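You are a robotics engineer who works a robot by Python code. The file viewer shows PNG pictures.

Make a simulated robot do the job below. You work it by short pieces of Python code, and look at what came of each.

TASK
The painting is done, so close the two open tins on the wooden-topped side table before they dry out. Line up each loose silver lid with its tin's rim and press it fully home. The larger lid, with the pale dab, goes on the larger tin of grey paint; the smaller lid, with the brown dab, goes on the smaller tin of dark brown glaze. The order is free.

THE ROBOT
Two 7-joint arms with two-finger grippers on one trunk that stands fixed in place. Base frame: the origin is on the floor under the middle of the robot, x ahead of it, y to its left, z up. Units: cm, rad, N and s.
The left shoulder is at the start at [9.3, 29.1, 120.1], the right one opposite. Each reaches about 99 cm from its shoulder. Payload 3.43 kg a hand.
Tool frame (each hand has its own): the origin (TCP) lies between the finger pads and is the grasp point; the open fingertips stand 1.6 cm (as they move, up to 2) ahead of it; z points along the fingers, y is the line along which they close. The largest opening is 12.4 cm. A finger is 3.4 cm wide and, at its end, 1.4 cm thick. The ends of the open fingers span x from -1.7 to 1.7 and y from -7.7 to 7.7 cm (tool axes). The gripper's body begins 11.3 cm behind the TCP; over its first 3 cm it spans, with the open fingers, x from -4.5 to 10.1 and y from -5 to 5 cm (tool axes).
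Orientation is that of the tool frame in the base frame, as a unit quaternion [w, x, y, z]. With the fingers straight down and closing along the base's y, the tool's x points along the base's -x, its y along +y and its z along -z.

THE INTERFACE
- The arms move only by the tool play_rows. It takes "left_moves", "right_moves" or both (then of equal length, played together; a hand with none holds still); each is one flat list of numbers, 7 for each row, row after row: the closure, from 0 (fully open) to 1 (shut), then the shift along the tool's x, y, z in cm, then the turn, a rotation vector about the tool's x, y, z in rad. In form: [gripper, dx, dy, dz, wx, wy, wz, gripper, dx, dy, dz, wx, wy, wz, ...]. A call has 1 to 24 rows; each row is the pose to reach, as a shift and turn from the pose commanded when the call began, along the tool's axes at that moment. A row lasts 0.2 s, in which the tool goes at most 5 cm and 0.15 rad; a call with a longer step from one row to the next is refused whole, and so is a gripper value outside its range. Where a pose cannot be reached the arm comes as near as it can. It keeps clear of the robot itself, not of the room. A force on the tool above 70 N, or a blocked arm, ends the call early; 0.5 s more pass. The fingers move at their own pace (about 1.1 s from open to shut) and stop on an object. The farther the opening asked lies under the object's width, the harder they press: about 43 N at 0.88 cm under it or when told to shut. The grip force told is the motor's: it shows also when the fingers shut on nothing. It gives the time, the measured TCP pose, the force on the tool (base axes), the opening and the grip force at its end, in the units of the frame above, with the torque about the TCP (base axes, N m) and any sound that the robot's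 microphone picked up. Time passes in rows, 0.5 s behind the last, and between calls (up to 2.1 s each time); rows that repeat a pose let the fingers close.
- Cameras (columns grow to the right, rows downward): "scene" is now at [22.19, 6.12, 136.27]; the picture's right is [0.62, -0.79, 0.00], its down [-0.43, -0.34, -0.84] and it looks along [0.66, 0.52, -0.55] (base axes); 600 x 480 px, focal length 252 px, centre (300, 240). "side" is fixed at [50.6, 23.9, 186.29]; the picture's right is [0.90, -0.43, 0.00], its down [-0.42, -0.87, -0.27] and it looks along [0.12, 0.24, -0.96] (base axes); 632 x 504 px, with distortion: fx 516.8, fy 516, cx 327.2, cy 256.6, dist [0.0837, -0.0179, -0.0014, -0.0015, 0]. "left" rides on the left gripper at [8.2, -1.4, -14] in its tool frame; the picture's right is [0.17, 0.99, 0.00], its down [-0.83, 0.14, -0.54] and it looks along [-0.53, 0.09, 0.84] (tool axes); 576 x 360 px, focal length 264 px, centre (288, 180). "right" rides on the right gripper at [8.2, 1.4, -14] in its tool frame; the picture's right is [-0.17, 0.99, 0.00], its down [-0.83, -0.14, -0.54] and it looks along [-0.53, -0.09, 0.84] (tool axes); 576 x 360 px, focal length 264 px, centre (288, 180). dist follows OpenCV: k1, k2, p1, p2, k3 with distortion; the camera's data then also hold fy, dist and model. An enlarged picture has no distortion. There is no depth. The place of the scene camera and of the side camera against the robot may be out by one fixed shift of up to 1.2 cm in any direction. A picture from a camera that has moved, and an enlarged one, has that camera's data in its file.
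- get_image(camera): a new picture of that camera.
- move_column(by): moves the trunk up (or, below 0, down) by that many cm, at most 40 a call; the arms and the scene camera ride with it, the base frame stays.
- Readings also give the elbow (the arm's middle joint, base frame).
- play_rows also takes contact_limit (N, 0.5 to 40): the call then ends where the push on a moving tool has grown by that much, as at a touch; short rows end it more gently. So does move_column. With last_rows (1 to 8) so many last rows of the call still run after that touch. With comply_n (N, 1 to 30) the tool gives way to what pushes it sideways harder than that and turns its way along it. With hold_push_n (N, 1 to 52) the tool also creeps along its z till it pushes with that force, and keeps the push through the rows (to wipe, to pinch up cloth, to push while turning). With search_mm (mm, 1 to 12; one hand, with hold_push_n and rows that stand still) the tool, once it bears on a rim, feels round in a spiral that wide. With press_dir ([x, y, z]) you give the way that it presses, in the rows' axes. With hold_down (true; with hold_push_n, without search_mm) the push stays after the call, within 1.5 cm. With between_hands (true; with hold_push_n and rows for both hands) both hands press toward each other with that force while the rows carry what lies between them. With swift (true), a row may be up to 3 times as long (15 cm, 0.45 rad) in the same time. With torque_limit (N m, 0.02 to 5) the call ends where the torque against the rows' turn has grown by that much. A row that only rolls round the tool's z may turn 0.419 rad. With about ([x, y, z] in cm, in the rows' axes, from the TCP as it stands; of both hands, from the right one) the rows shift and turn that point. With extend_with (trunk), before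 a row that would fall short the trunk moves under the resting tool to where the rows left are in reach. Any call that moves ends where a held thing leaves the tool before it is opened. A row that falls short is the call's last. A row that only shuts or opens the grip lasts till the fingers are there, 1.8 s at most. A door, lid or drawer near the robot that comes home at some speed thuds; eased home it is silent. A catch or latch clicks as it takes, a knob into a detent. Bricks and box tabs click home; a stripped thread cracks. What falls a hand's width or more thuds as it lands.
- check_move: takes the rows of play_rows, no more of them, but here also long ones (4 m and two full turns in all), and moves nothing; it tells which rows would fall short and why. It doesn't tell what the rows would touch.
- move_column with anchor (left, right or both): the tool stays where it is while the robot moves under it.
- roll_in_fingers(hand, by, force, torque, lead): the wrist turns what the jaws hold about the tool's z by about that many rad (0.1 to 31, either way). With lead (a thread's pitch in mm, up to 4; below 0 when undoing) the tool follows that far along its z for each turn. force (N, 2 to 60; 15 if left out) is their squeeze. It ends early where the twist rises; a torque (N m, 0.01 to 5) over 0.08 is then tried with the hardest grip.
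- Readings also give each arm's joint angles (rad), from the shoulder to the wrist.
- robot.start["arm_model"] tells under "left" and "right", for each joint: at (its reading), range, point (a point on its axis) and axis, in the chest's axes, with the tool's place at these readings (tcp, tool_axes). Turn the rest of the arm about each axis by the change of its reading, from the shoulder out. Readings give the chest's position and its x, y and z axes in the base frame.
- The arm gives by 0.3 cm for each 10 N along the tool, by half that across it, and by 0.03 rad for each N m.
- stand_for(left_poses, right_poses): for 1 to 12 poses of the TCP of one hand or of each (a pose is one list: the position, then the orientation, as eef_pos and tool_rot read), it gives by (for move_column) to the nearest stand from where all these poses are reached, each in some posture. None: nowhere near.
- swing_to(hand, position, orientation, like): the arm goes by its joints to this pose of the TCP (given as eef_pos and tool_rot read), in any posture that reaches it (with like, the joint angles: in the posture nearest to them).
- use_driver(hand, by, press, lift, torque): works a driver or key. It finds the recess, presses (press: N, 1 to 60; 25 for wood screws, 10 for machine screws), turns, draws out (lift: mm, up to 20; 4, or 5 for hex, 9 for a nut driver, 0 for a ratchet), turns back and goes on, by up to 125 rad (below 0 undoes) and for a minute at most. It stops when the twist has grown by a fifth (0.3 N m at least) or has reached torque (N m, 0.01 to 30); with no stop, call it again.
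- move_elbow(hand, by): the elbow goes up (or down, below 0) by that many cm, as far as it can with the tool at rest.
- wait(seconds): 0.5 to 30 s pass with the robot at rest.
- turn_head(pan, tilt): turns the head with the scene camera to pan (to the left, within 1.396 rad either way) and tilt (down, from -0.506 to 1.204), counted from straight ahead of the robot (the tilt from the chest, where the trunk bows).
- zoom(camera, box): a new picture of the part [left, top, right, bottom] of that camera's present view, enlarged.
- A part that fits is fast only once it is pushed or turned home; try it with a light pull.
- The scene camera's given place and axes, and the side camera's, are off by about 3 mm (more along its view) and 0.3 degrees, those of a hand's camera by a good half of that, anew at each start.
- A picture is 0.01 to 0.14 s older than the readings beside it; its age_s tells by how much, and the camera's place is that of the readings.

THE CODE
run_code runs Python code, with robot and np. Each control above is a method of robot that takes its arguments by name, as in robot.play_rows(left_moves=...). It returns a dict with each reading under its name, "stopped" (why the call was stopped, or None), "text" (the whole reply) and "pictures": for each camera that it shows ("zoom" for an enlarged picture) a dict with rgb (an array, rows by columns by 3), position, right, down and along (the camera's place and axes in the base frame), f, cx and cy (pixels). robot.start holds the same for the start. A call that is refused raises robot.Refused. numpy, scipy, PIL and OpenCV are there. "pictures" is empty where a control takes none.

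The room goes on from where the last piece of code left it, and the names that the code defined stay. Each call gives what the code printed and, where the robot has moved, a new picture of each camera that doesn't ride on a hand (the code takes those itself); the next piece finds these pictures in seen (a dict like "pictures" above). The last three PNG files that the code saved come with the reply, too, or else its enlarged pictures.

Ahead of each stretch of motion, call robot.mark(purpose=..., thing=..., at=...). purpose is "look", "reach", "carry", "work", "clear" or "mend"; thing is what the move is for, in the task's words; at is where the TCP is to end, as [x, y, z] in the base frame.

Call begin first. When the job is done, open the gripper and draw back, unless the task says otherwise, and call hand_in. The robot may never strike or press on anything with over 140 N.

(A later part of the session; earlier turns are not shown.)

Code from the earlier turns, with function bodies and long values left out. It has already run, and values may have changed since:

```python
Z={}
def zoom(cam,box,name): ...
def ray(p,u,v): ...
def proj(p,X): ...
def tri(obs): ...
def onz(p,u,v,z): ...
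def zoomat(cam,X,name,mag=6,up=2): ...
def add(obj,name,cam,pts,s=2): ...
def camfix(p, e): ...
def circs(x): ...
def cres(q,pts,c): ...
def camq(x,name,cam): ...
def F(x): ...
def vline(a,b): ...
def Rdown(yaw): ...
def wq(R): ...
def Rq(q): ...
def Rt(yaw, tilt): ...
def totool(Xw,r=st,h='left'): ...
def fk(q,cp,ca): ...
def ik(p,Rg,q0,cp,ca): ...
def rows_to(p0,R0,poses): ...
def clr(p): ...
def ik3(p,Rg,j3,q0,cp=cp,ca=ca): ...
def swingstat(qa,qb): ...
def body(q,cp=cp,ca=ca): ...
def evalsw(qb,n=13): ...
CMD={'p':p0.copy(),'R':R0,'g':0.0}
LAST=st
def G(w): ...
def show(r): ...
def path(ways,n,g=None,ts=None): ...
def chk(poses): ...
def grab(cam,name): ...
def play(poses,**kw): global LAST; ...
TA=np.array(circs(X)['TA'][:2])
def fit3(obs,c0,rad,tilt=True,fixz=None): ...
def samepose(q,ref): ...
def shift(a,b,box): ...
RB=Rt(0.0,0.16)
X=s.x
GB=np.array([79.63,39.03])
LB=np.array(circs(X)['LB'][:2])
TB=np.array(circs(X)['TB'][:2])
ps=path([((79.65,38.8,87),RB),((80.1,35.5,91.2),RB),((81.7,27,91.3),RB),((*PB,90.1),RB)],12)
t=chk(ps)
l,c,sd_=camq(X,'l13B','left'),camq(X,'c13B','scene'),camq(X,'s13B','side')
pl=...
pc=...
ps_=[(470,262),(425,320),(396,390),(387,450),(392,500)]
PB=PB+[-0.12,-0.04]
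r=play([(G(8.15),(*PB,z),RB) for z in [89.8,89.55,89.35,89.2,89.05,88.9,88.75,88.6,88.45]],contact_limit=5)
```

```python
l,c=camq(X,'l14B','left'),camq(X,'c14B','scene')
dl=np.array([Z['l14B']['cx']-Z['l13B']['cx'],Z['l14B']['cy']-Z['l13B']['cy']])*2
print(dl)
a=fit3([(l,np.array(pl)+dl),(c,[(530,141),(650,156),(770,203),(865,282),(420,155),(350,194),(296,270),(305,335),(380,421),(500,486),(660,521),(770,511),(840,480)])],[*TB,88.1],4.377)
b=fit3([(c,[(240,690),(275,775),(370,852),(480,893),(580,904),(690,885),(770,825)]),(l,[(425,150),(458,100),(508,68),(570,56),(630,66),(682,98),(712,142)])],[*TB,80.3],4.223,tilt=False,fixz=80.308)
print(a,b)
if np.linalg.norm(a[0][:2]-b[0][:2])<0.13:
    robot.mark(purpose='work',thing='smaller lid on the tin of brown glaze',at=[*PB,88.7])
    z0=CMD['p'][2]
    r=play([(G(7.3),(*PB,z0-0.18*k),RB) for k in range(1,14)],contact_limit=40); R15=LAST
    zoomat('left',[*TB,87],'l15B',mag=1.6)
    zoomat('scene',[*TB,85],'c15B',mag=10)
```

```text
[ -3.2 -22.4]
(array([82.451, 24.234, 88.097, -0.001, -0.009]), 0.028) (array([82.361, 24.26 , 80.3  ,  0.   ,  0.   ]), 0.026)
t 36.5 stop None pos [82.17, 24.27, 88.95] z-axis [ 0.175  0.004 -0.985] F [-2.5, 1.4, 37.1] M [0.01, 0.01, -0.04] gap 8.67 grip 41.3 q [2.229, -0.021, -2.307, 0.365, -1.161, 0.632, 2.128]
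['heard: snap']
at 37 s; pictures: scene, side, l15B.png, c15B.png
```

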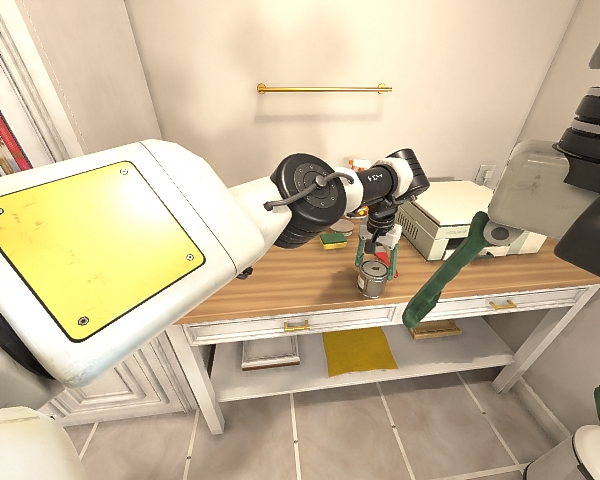

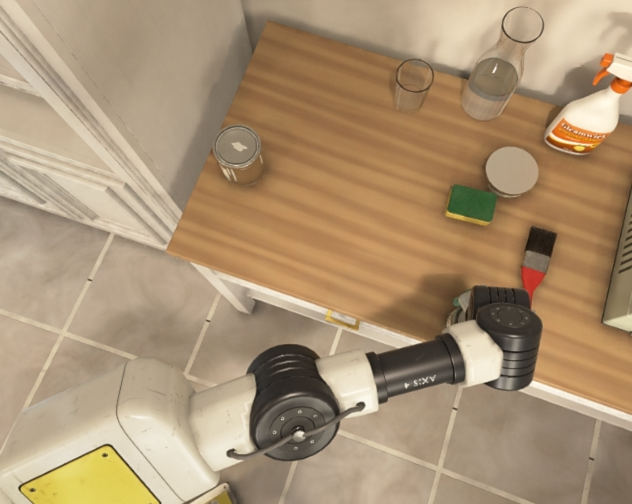

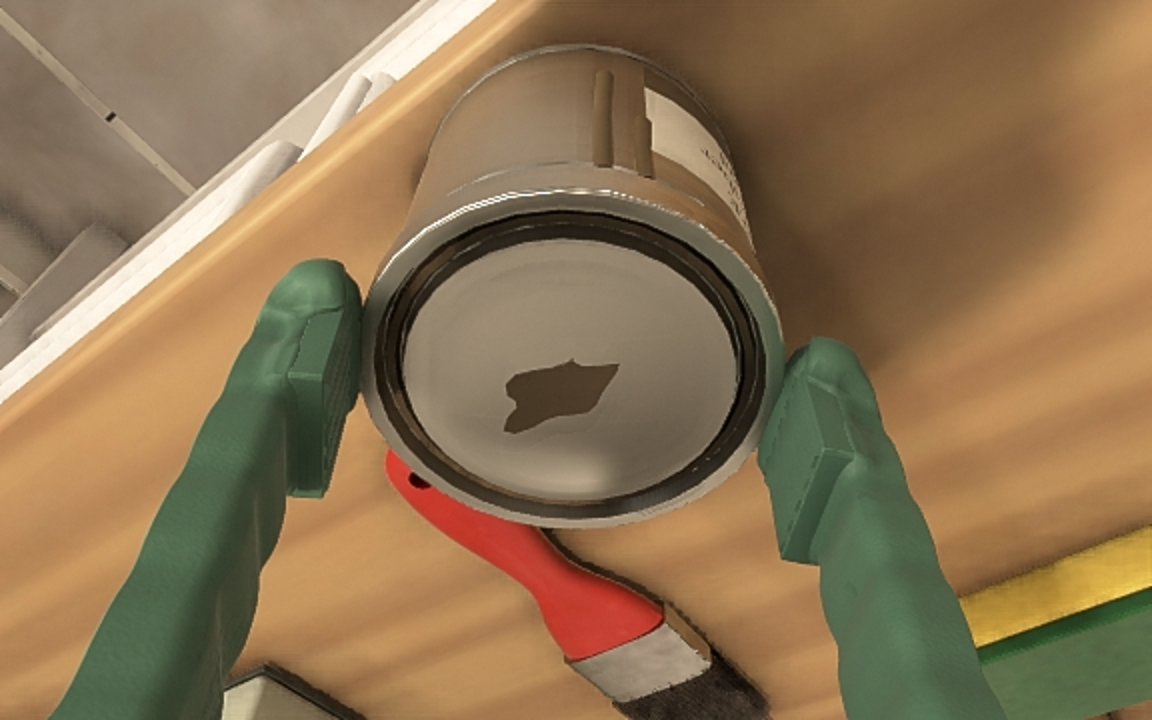

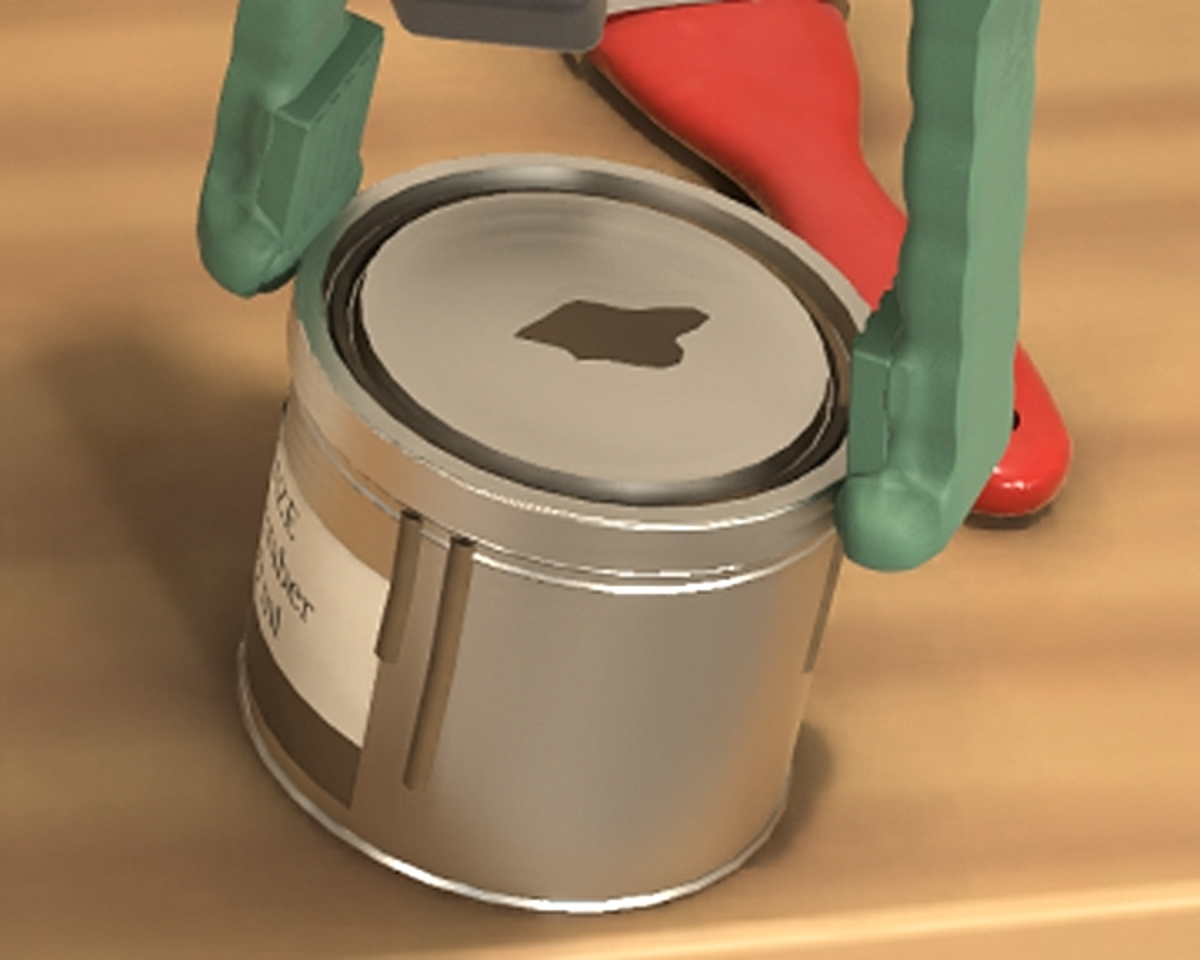

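```python
robot.mark(purpose='work',thing='smaller lid on the tin of brown glaze (light pull to check)',at=[*PB,89.25])
r=play([(G(7.3),(*PB,z),RB) for z in [87.6,88.4,88.9,89.15,89.3]]); R16=LAST
zoomat('scene',[*TB,85],'c16B',mag=10)
print('lid',shift('c15B','c16B',(490,270,740,390)),'tin',shift('c15B','c16B',(260,560,480,800)),'brush',shift('c15B','c16B',(1030,380,1100,530)))
print('14->15 lid',shift('c14B','c15B',(490,270,740,390)),'tin',shift('c14B','c15B',(260,560,480,800)),proj(Z['c15B'],[*TB,87])-proj(Z['c15B'],[*TB,88]))
```

```text
t 37.7 stop None pos [82.23, 24.13, 89.11] z-axis [ 0.157 -0.    -0.988] F [0.3, -0.8, -3.9] M [0.02, -0.01, 0.01] gap 8.67 grip 41.1 q [2.239, -0.026, -2.318, 0.368, -1.175, 0.649, 2.126]
lid [ 2.49  -2.319] tin [ 0.912 -0.77 ] brush [ 1.34  -3.784]
14->15 lid [-1.492  5.159] tin [0.781 1.785] [[-5.455 25.652]]
at 38 s; pictures: scene, side, c16B.png
```

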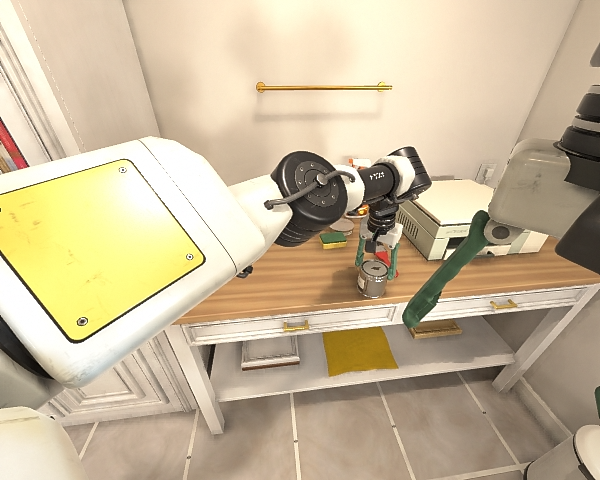

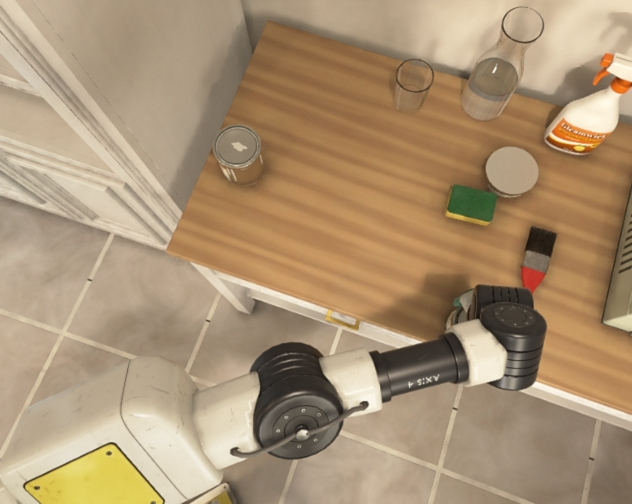

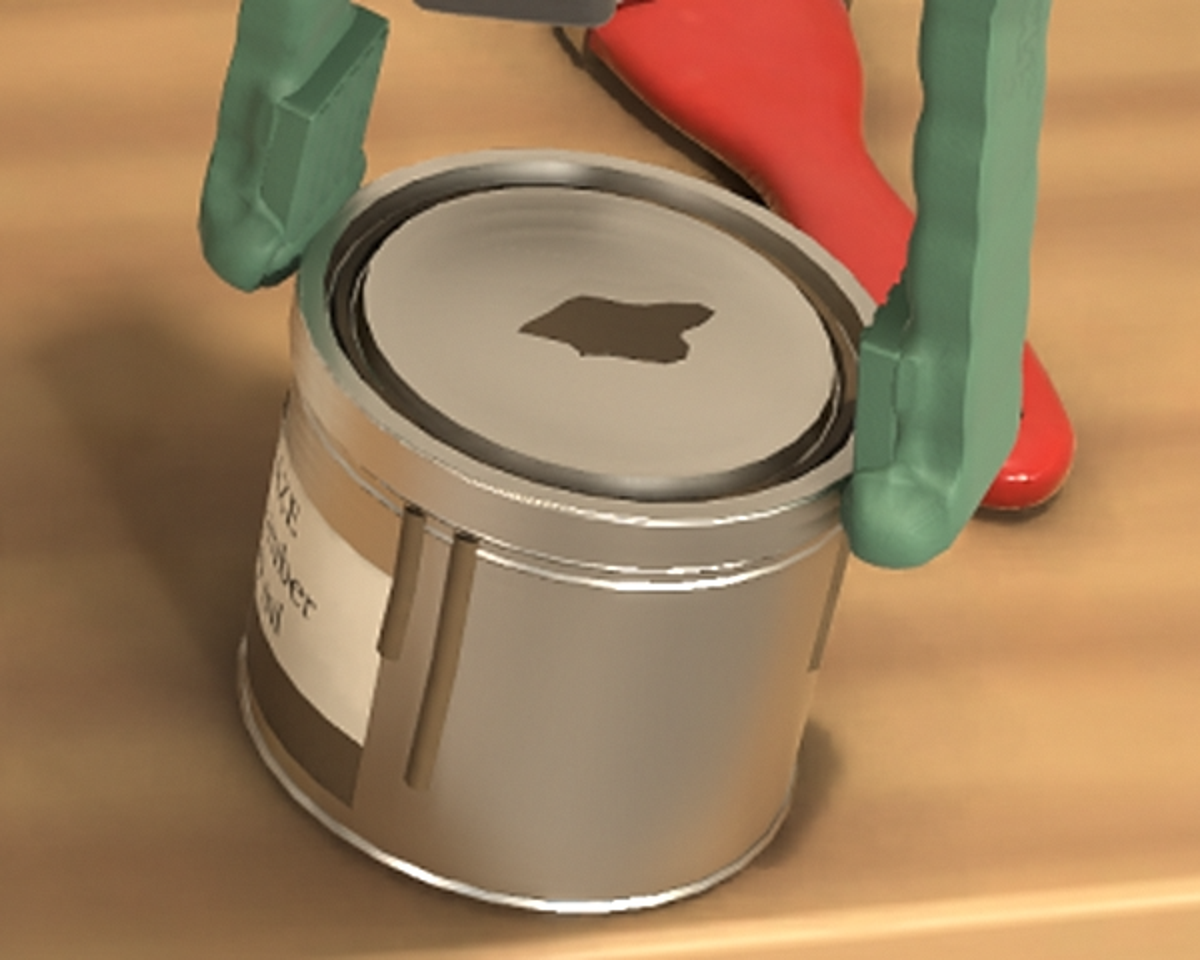

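```python
END=(73,31,102)
robot.mark(purpose='clear',thing='smaller lid on the tin of brown glaze',at=list(END))
r=play([(G(7.3),(*PB,89.1),RB),(G(11.0),(*PB,89.1),RB)])
assert r['left_finger_gap']>10.2
ps=path([((PB[0]-0.6,PB[1]+0.1,93),RB),(END,Rt(0,0.22))],8,g=0.0)
t=chk(ps);print(t)
if t.startswith('every'):
    r=play(ps)
    zoomat('scene',[*TB,85],'cEB',mag=10)
    zoomat('side',[*TA,86],'sEA',mag=7)
    zoomat('side',[*TB,85],'sEB',mag=8)
```

```text
t 38.6 stop None pos [82.16, 24.1, 89.2] z-axis [ 0.159  0.002 -0.987] F [-0.2, 0.4, -0.2] M [-0.04, 0.01, 0.01] gap 11.05 grip 0.0 q [2.239, -0.028, -2.328, 0.367, -1.169, 0.658, 2.129]
every row is in reach
t 40.9 stop None pos [73.06, 31.05, 102.15] z-axis [ 0.219  0.002 -0.976] F [0.0, -0.9, 0.4] M [0.01, 0.03, -0.02] gap 12.38 grip 0.1 q [2.599, 0.496, -2.012, 1.306, -1.304, 0.279, 2.372]
at 41 s; pictures: scene, side, cEB.png, sEA.png, sEB.png
```

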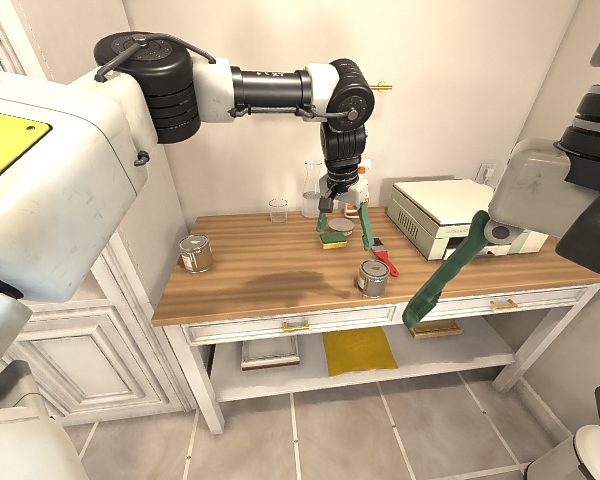

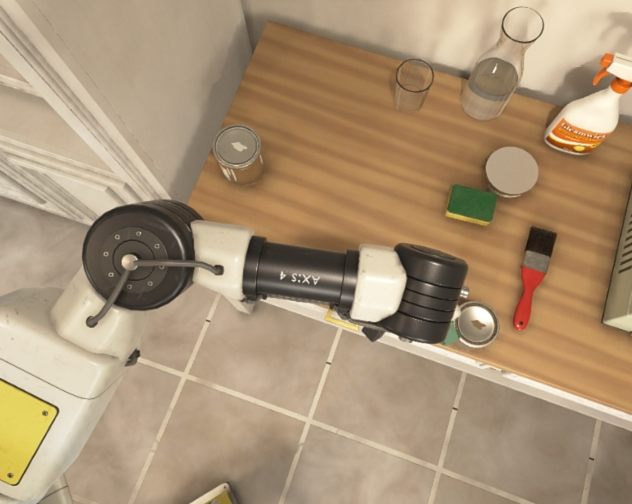

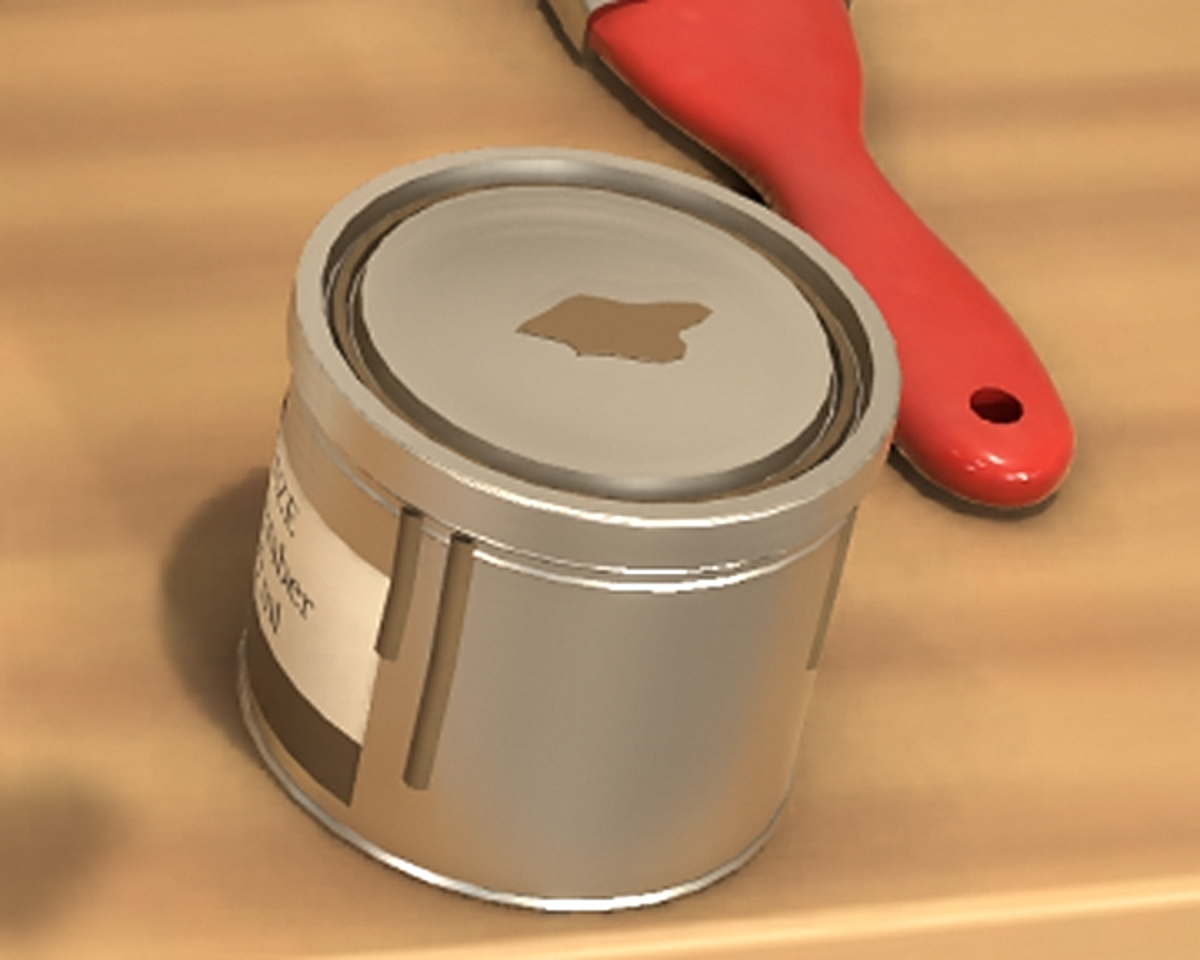

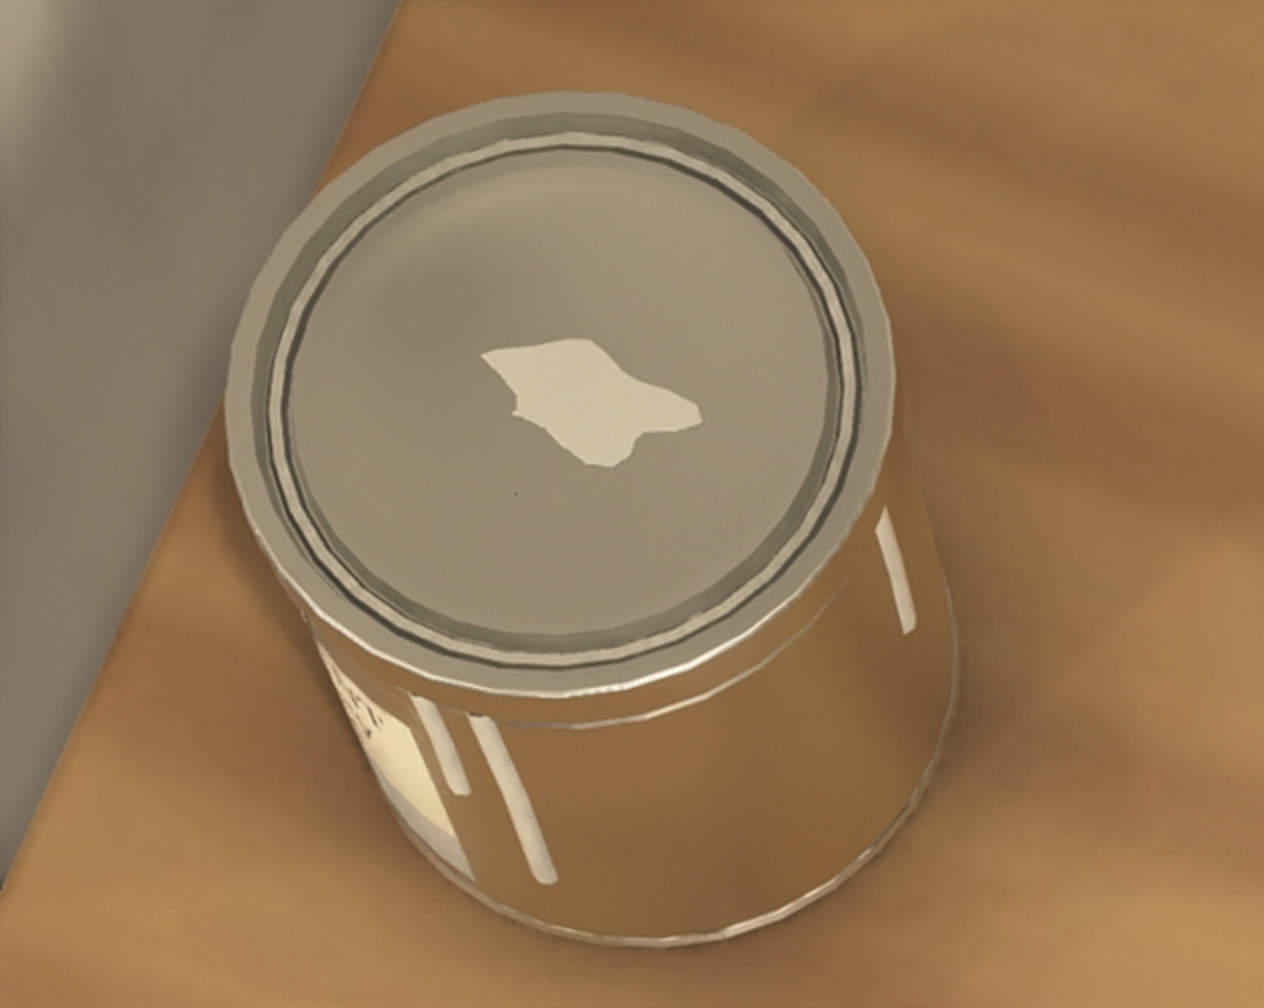

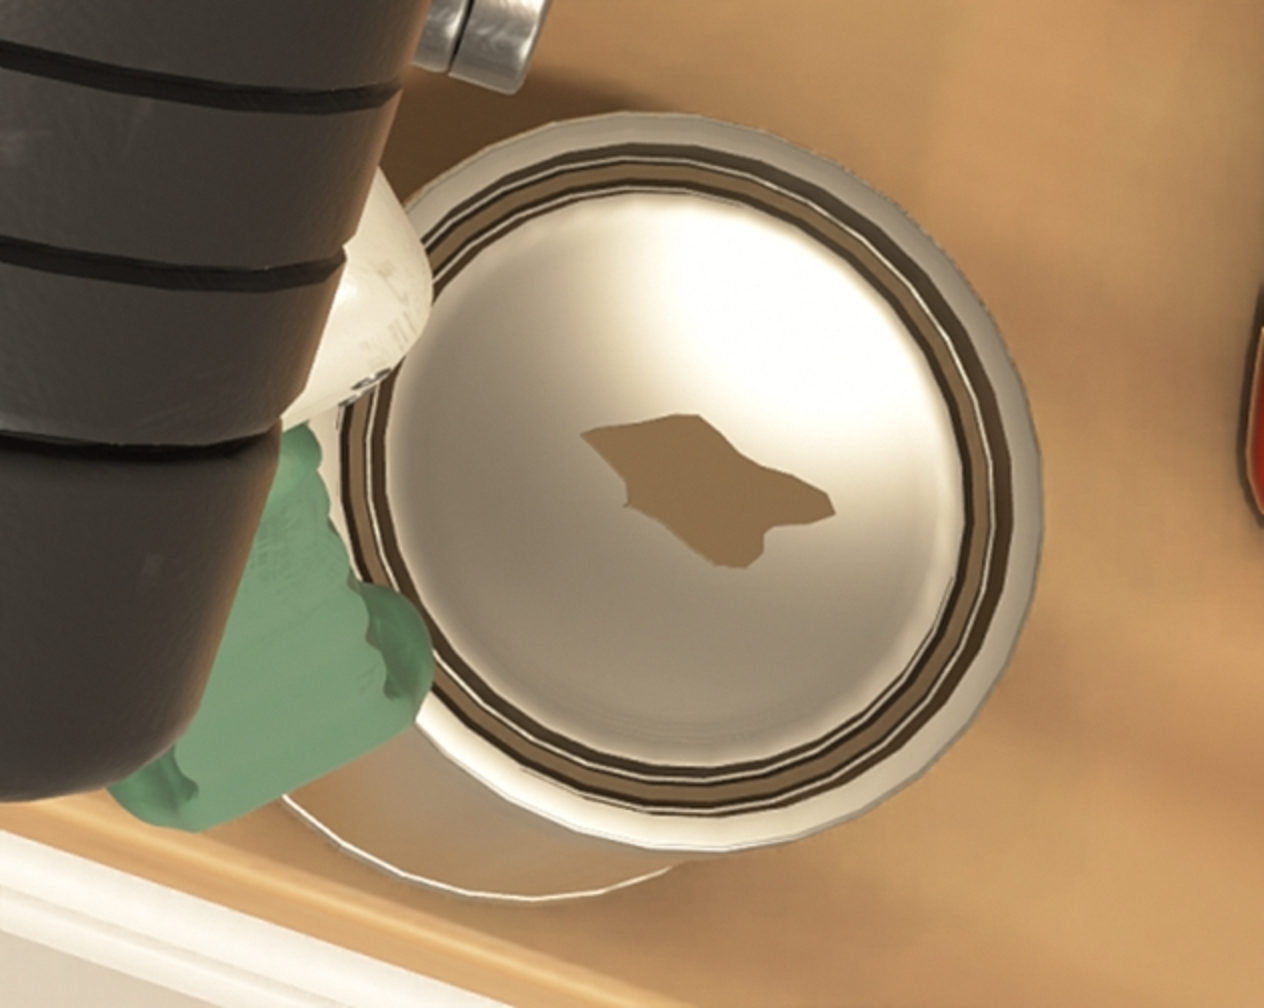

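```python
zoomat('scene',[*TA,86],'cEA',mag=10)
print('B',fit3([(camq(X,'cEB','scene'),[(530,147),(650,162),(770,208),(865,290),(901,380),(870,462),(770,515),(660,526),(500,492),(380,427),(305,340),(296,275),(350,197),(420,161)]),(camq(X,'sEB','side'),[(640,111),(770,133),(900,207),(995,325),(1043,480),(1020,630),(935,770),(830,833),(710,852),(580,833),(470,775),(430,183),(550,124)])],[*TB,88],4.377),circs(X)['TB'],X[7])
print('A',fit3([(camq(X,'sEA','side'),[(580,91),(720,122),(830,200),(890,320),(885,440),(830,565),(735,647),(620,690),(500,694),(370,657),(275,565),(226,420),(250,295),(330,183),(450,112)])],[*TA,89.5],4.878,fixz=circs(X)['TA'][2]+X[3]+0.06),circs(X)['TA'])
```

```text
B (array([82.347, 24.188, 88.037,  0.002, -0.004]), 0.025) (np.float64(82.38912944198391), np.float64(24.25769965829586), np.float64(87.08488574426696), np.float64(4.155069589256592)) 0.8298050201986754
A (array([56.13 , 76.951, 89.5  , -0.006, -0.003]), 0.022) (np.float64(56.16828773835055), np.float64(76.96817325608906), np.float64(88.63834246518698), np.float64(4.632822185323487))
at 41 s; pictures: cEA.png
```

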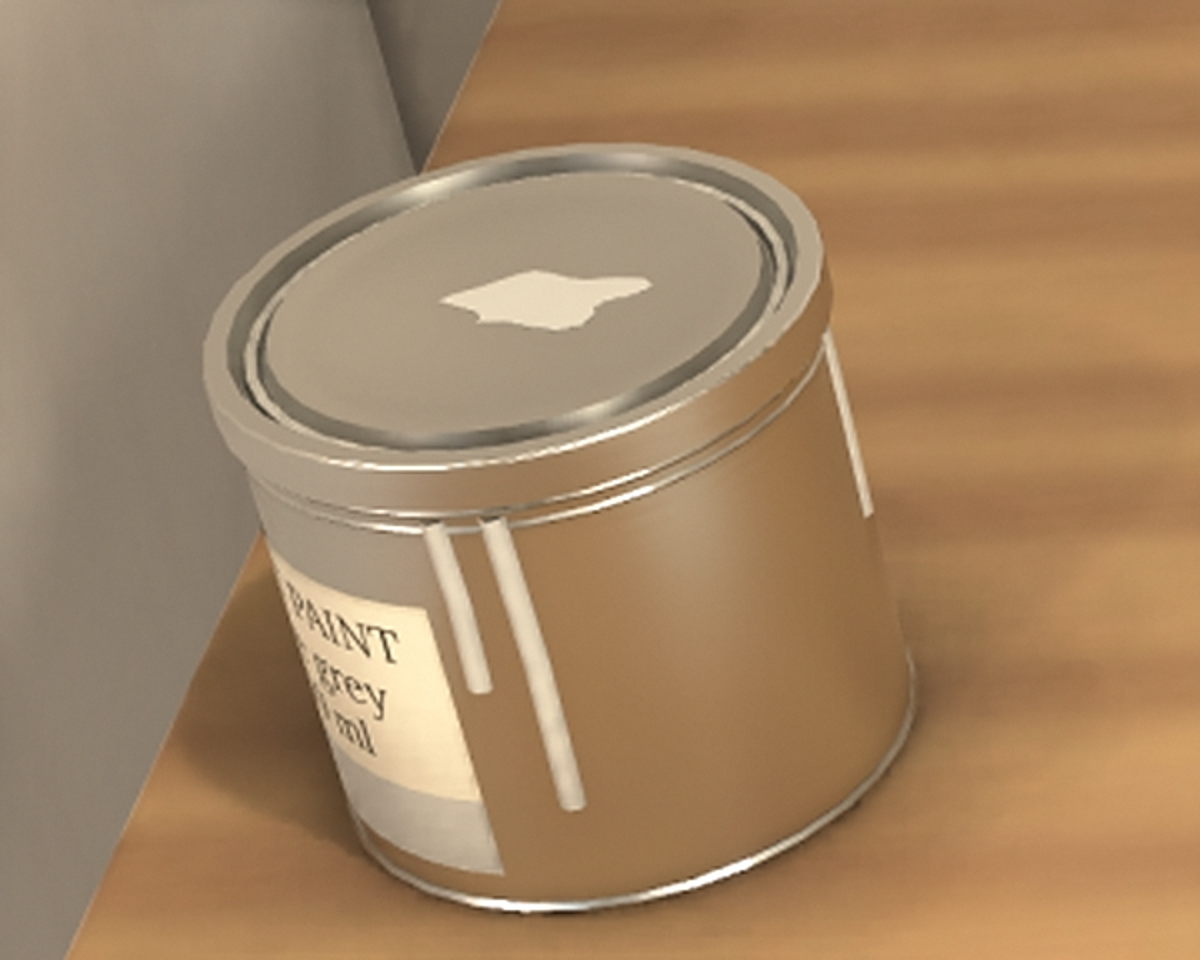

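Request:
hand_in()

```text
Handed in.
```

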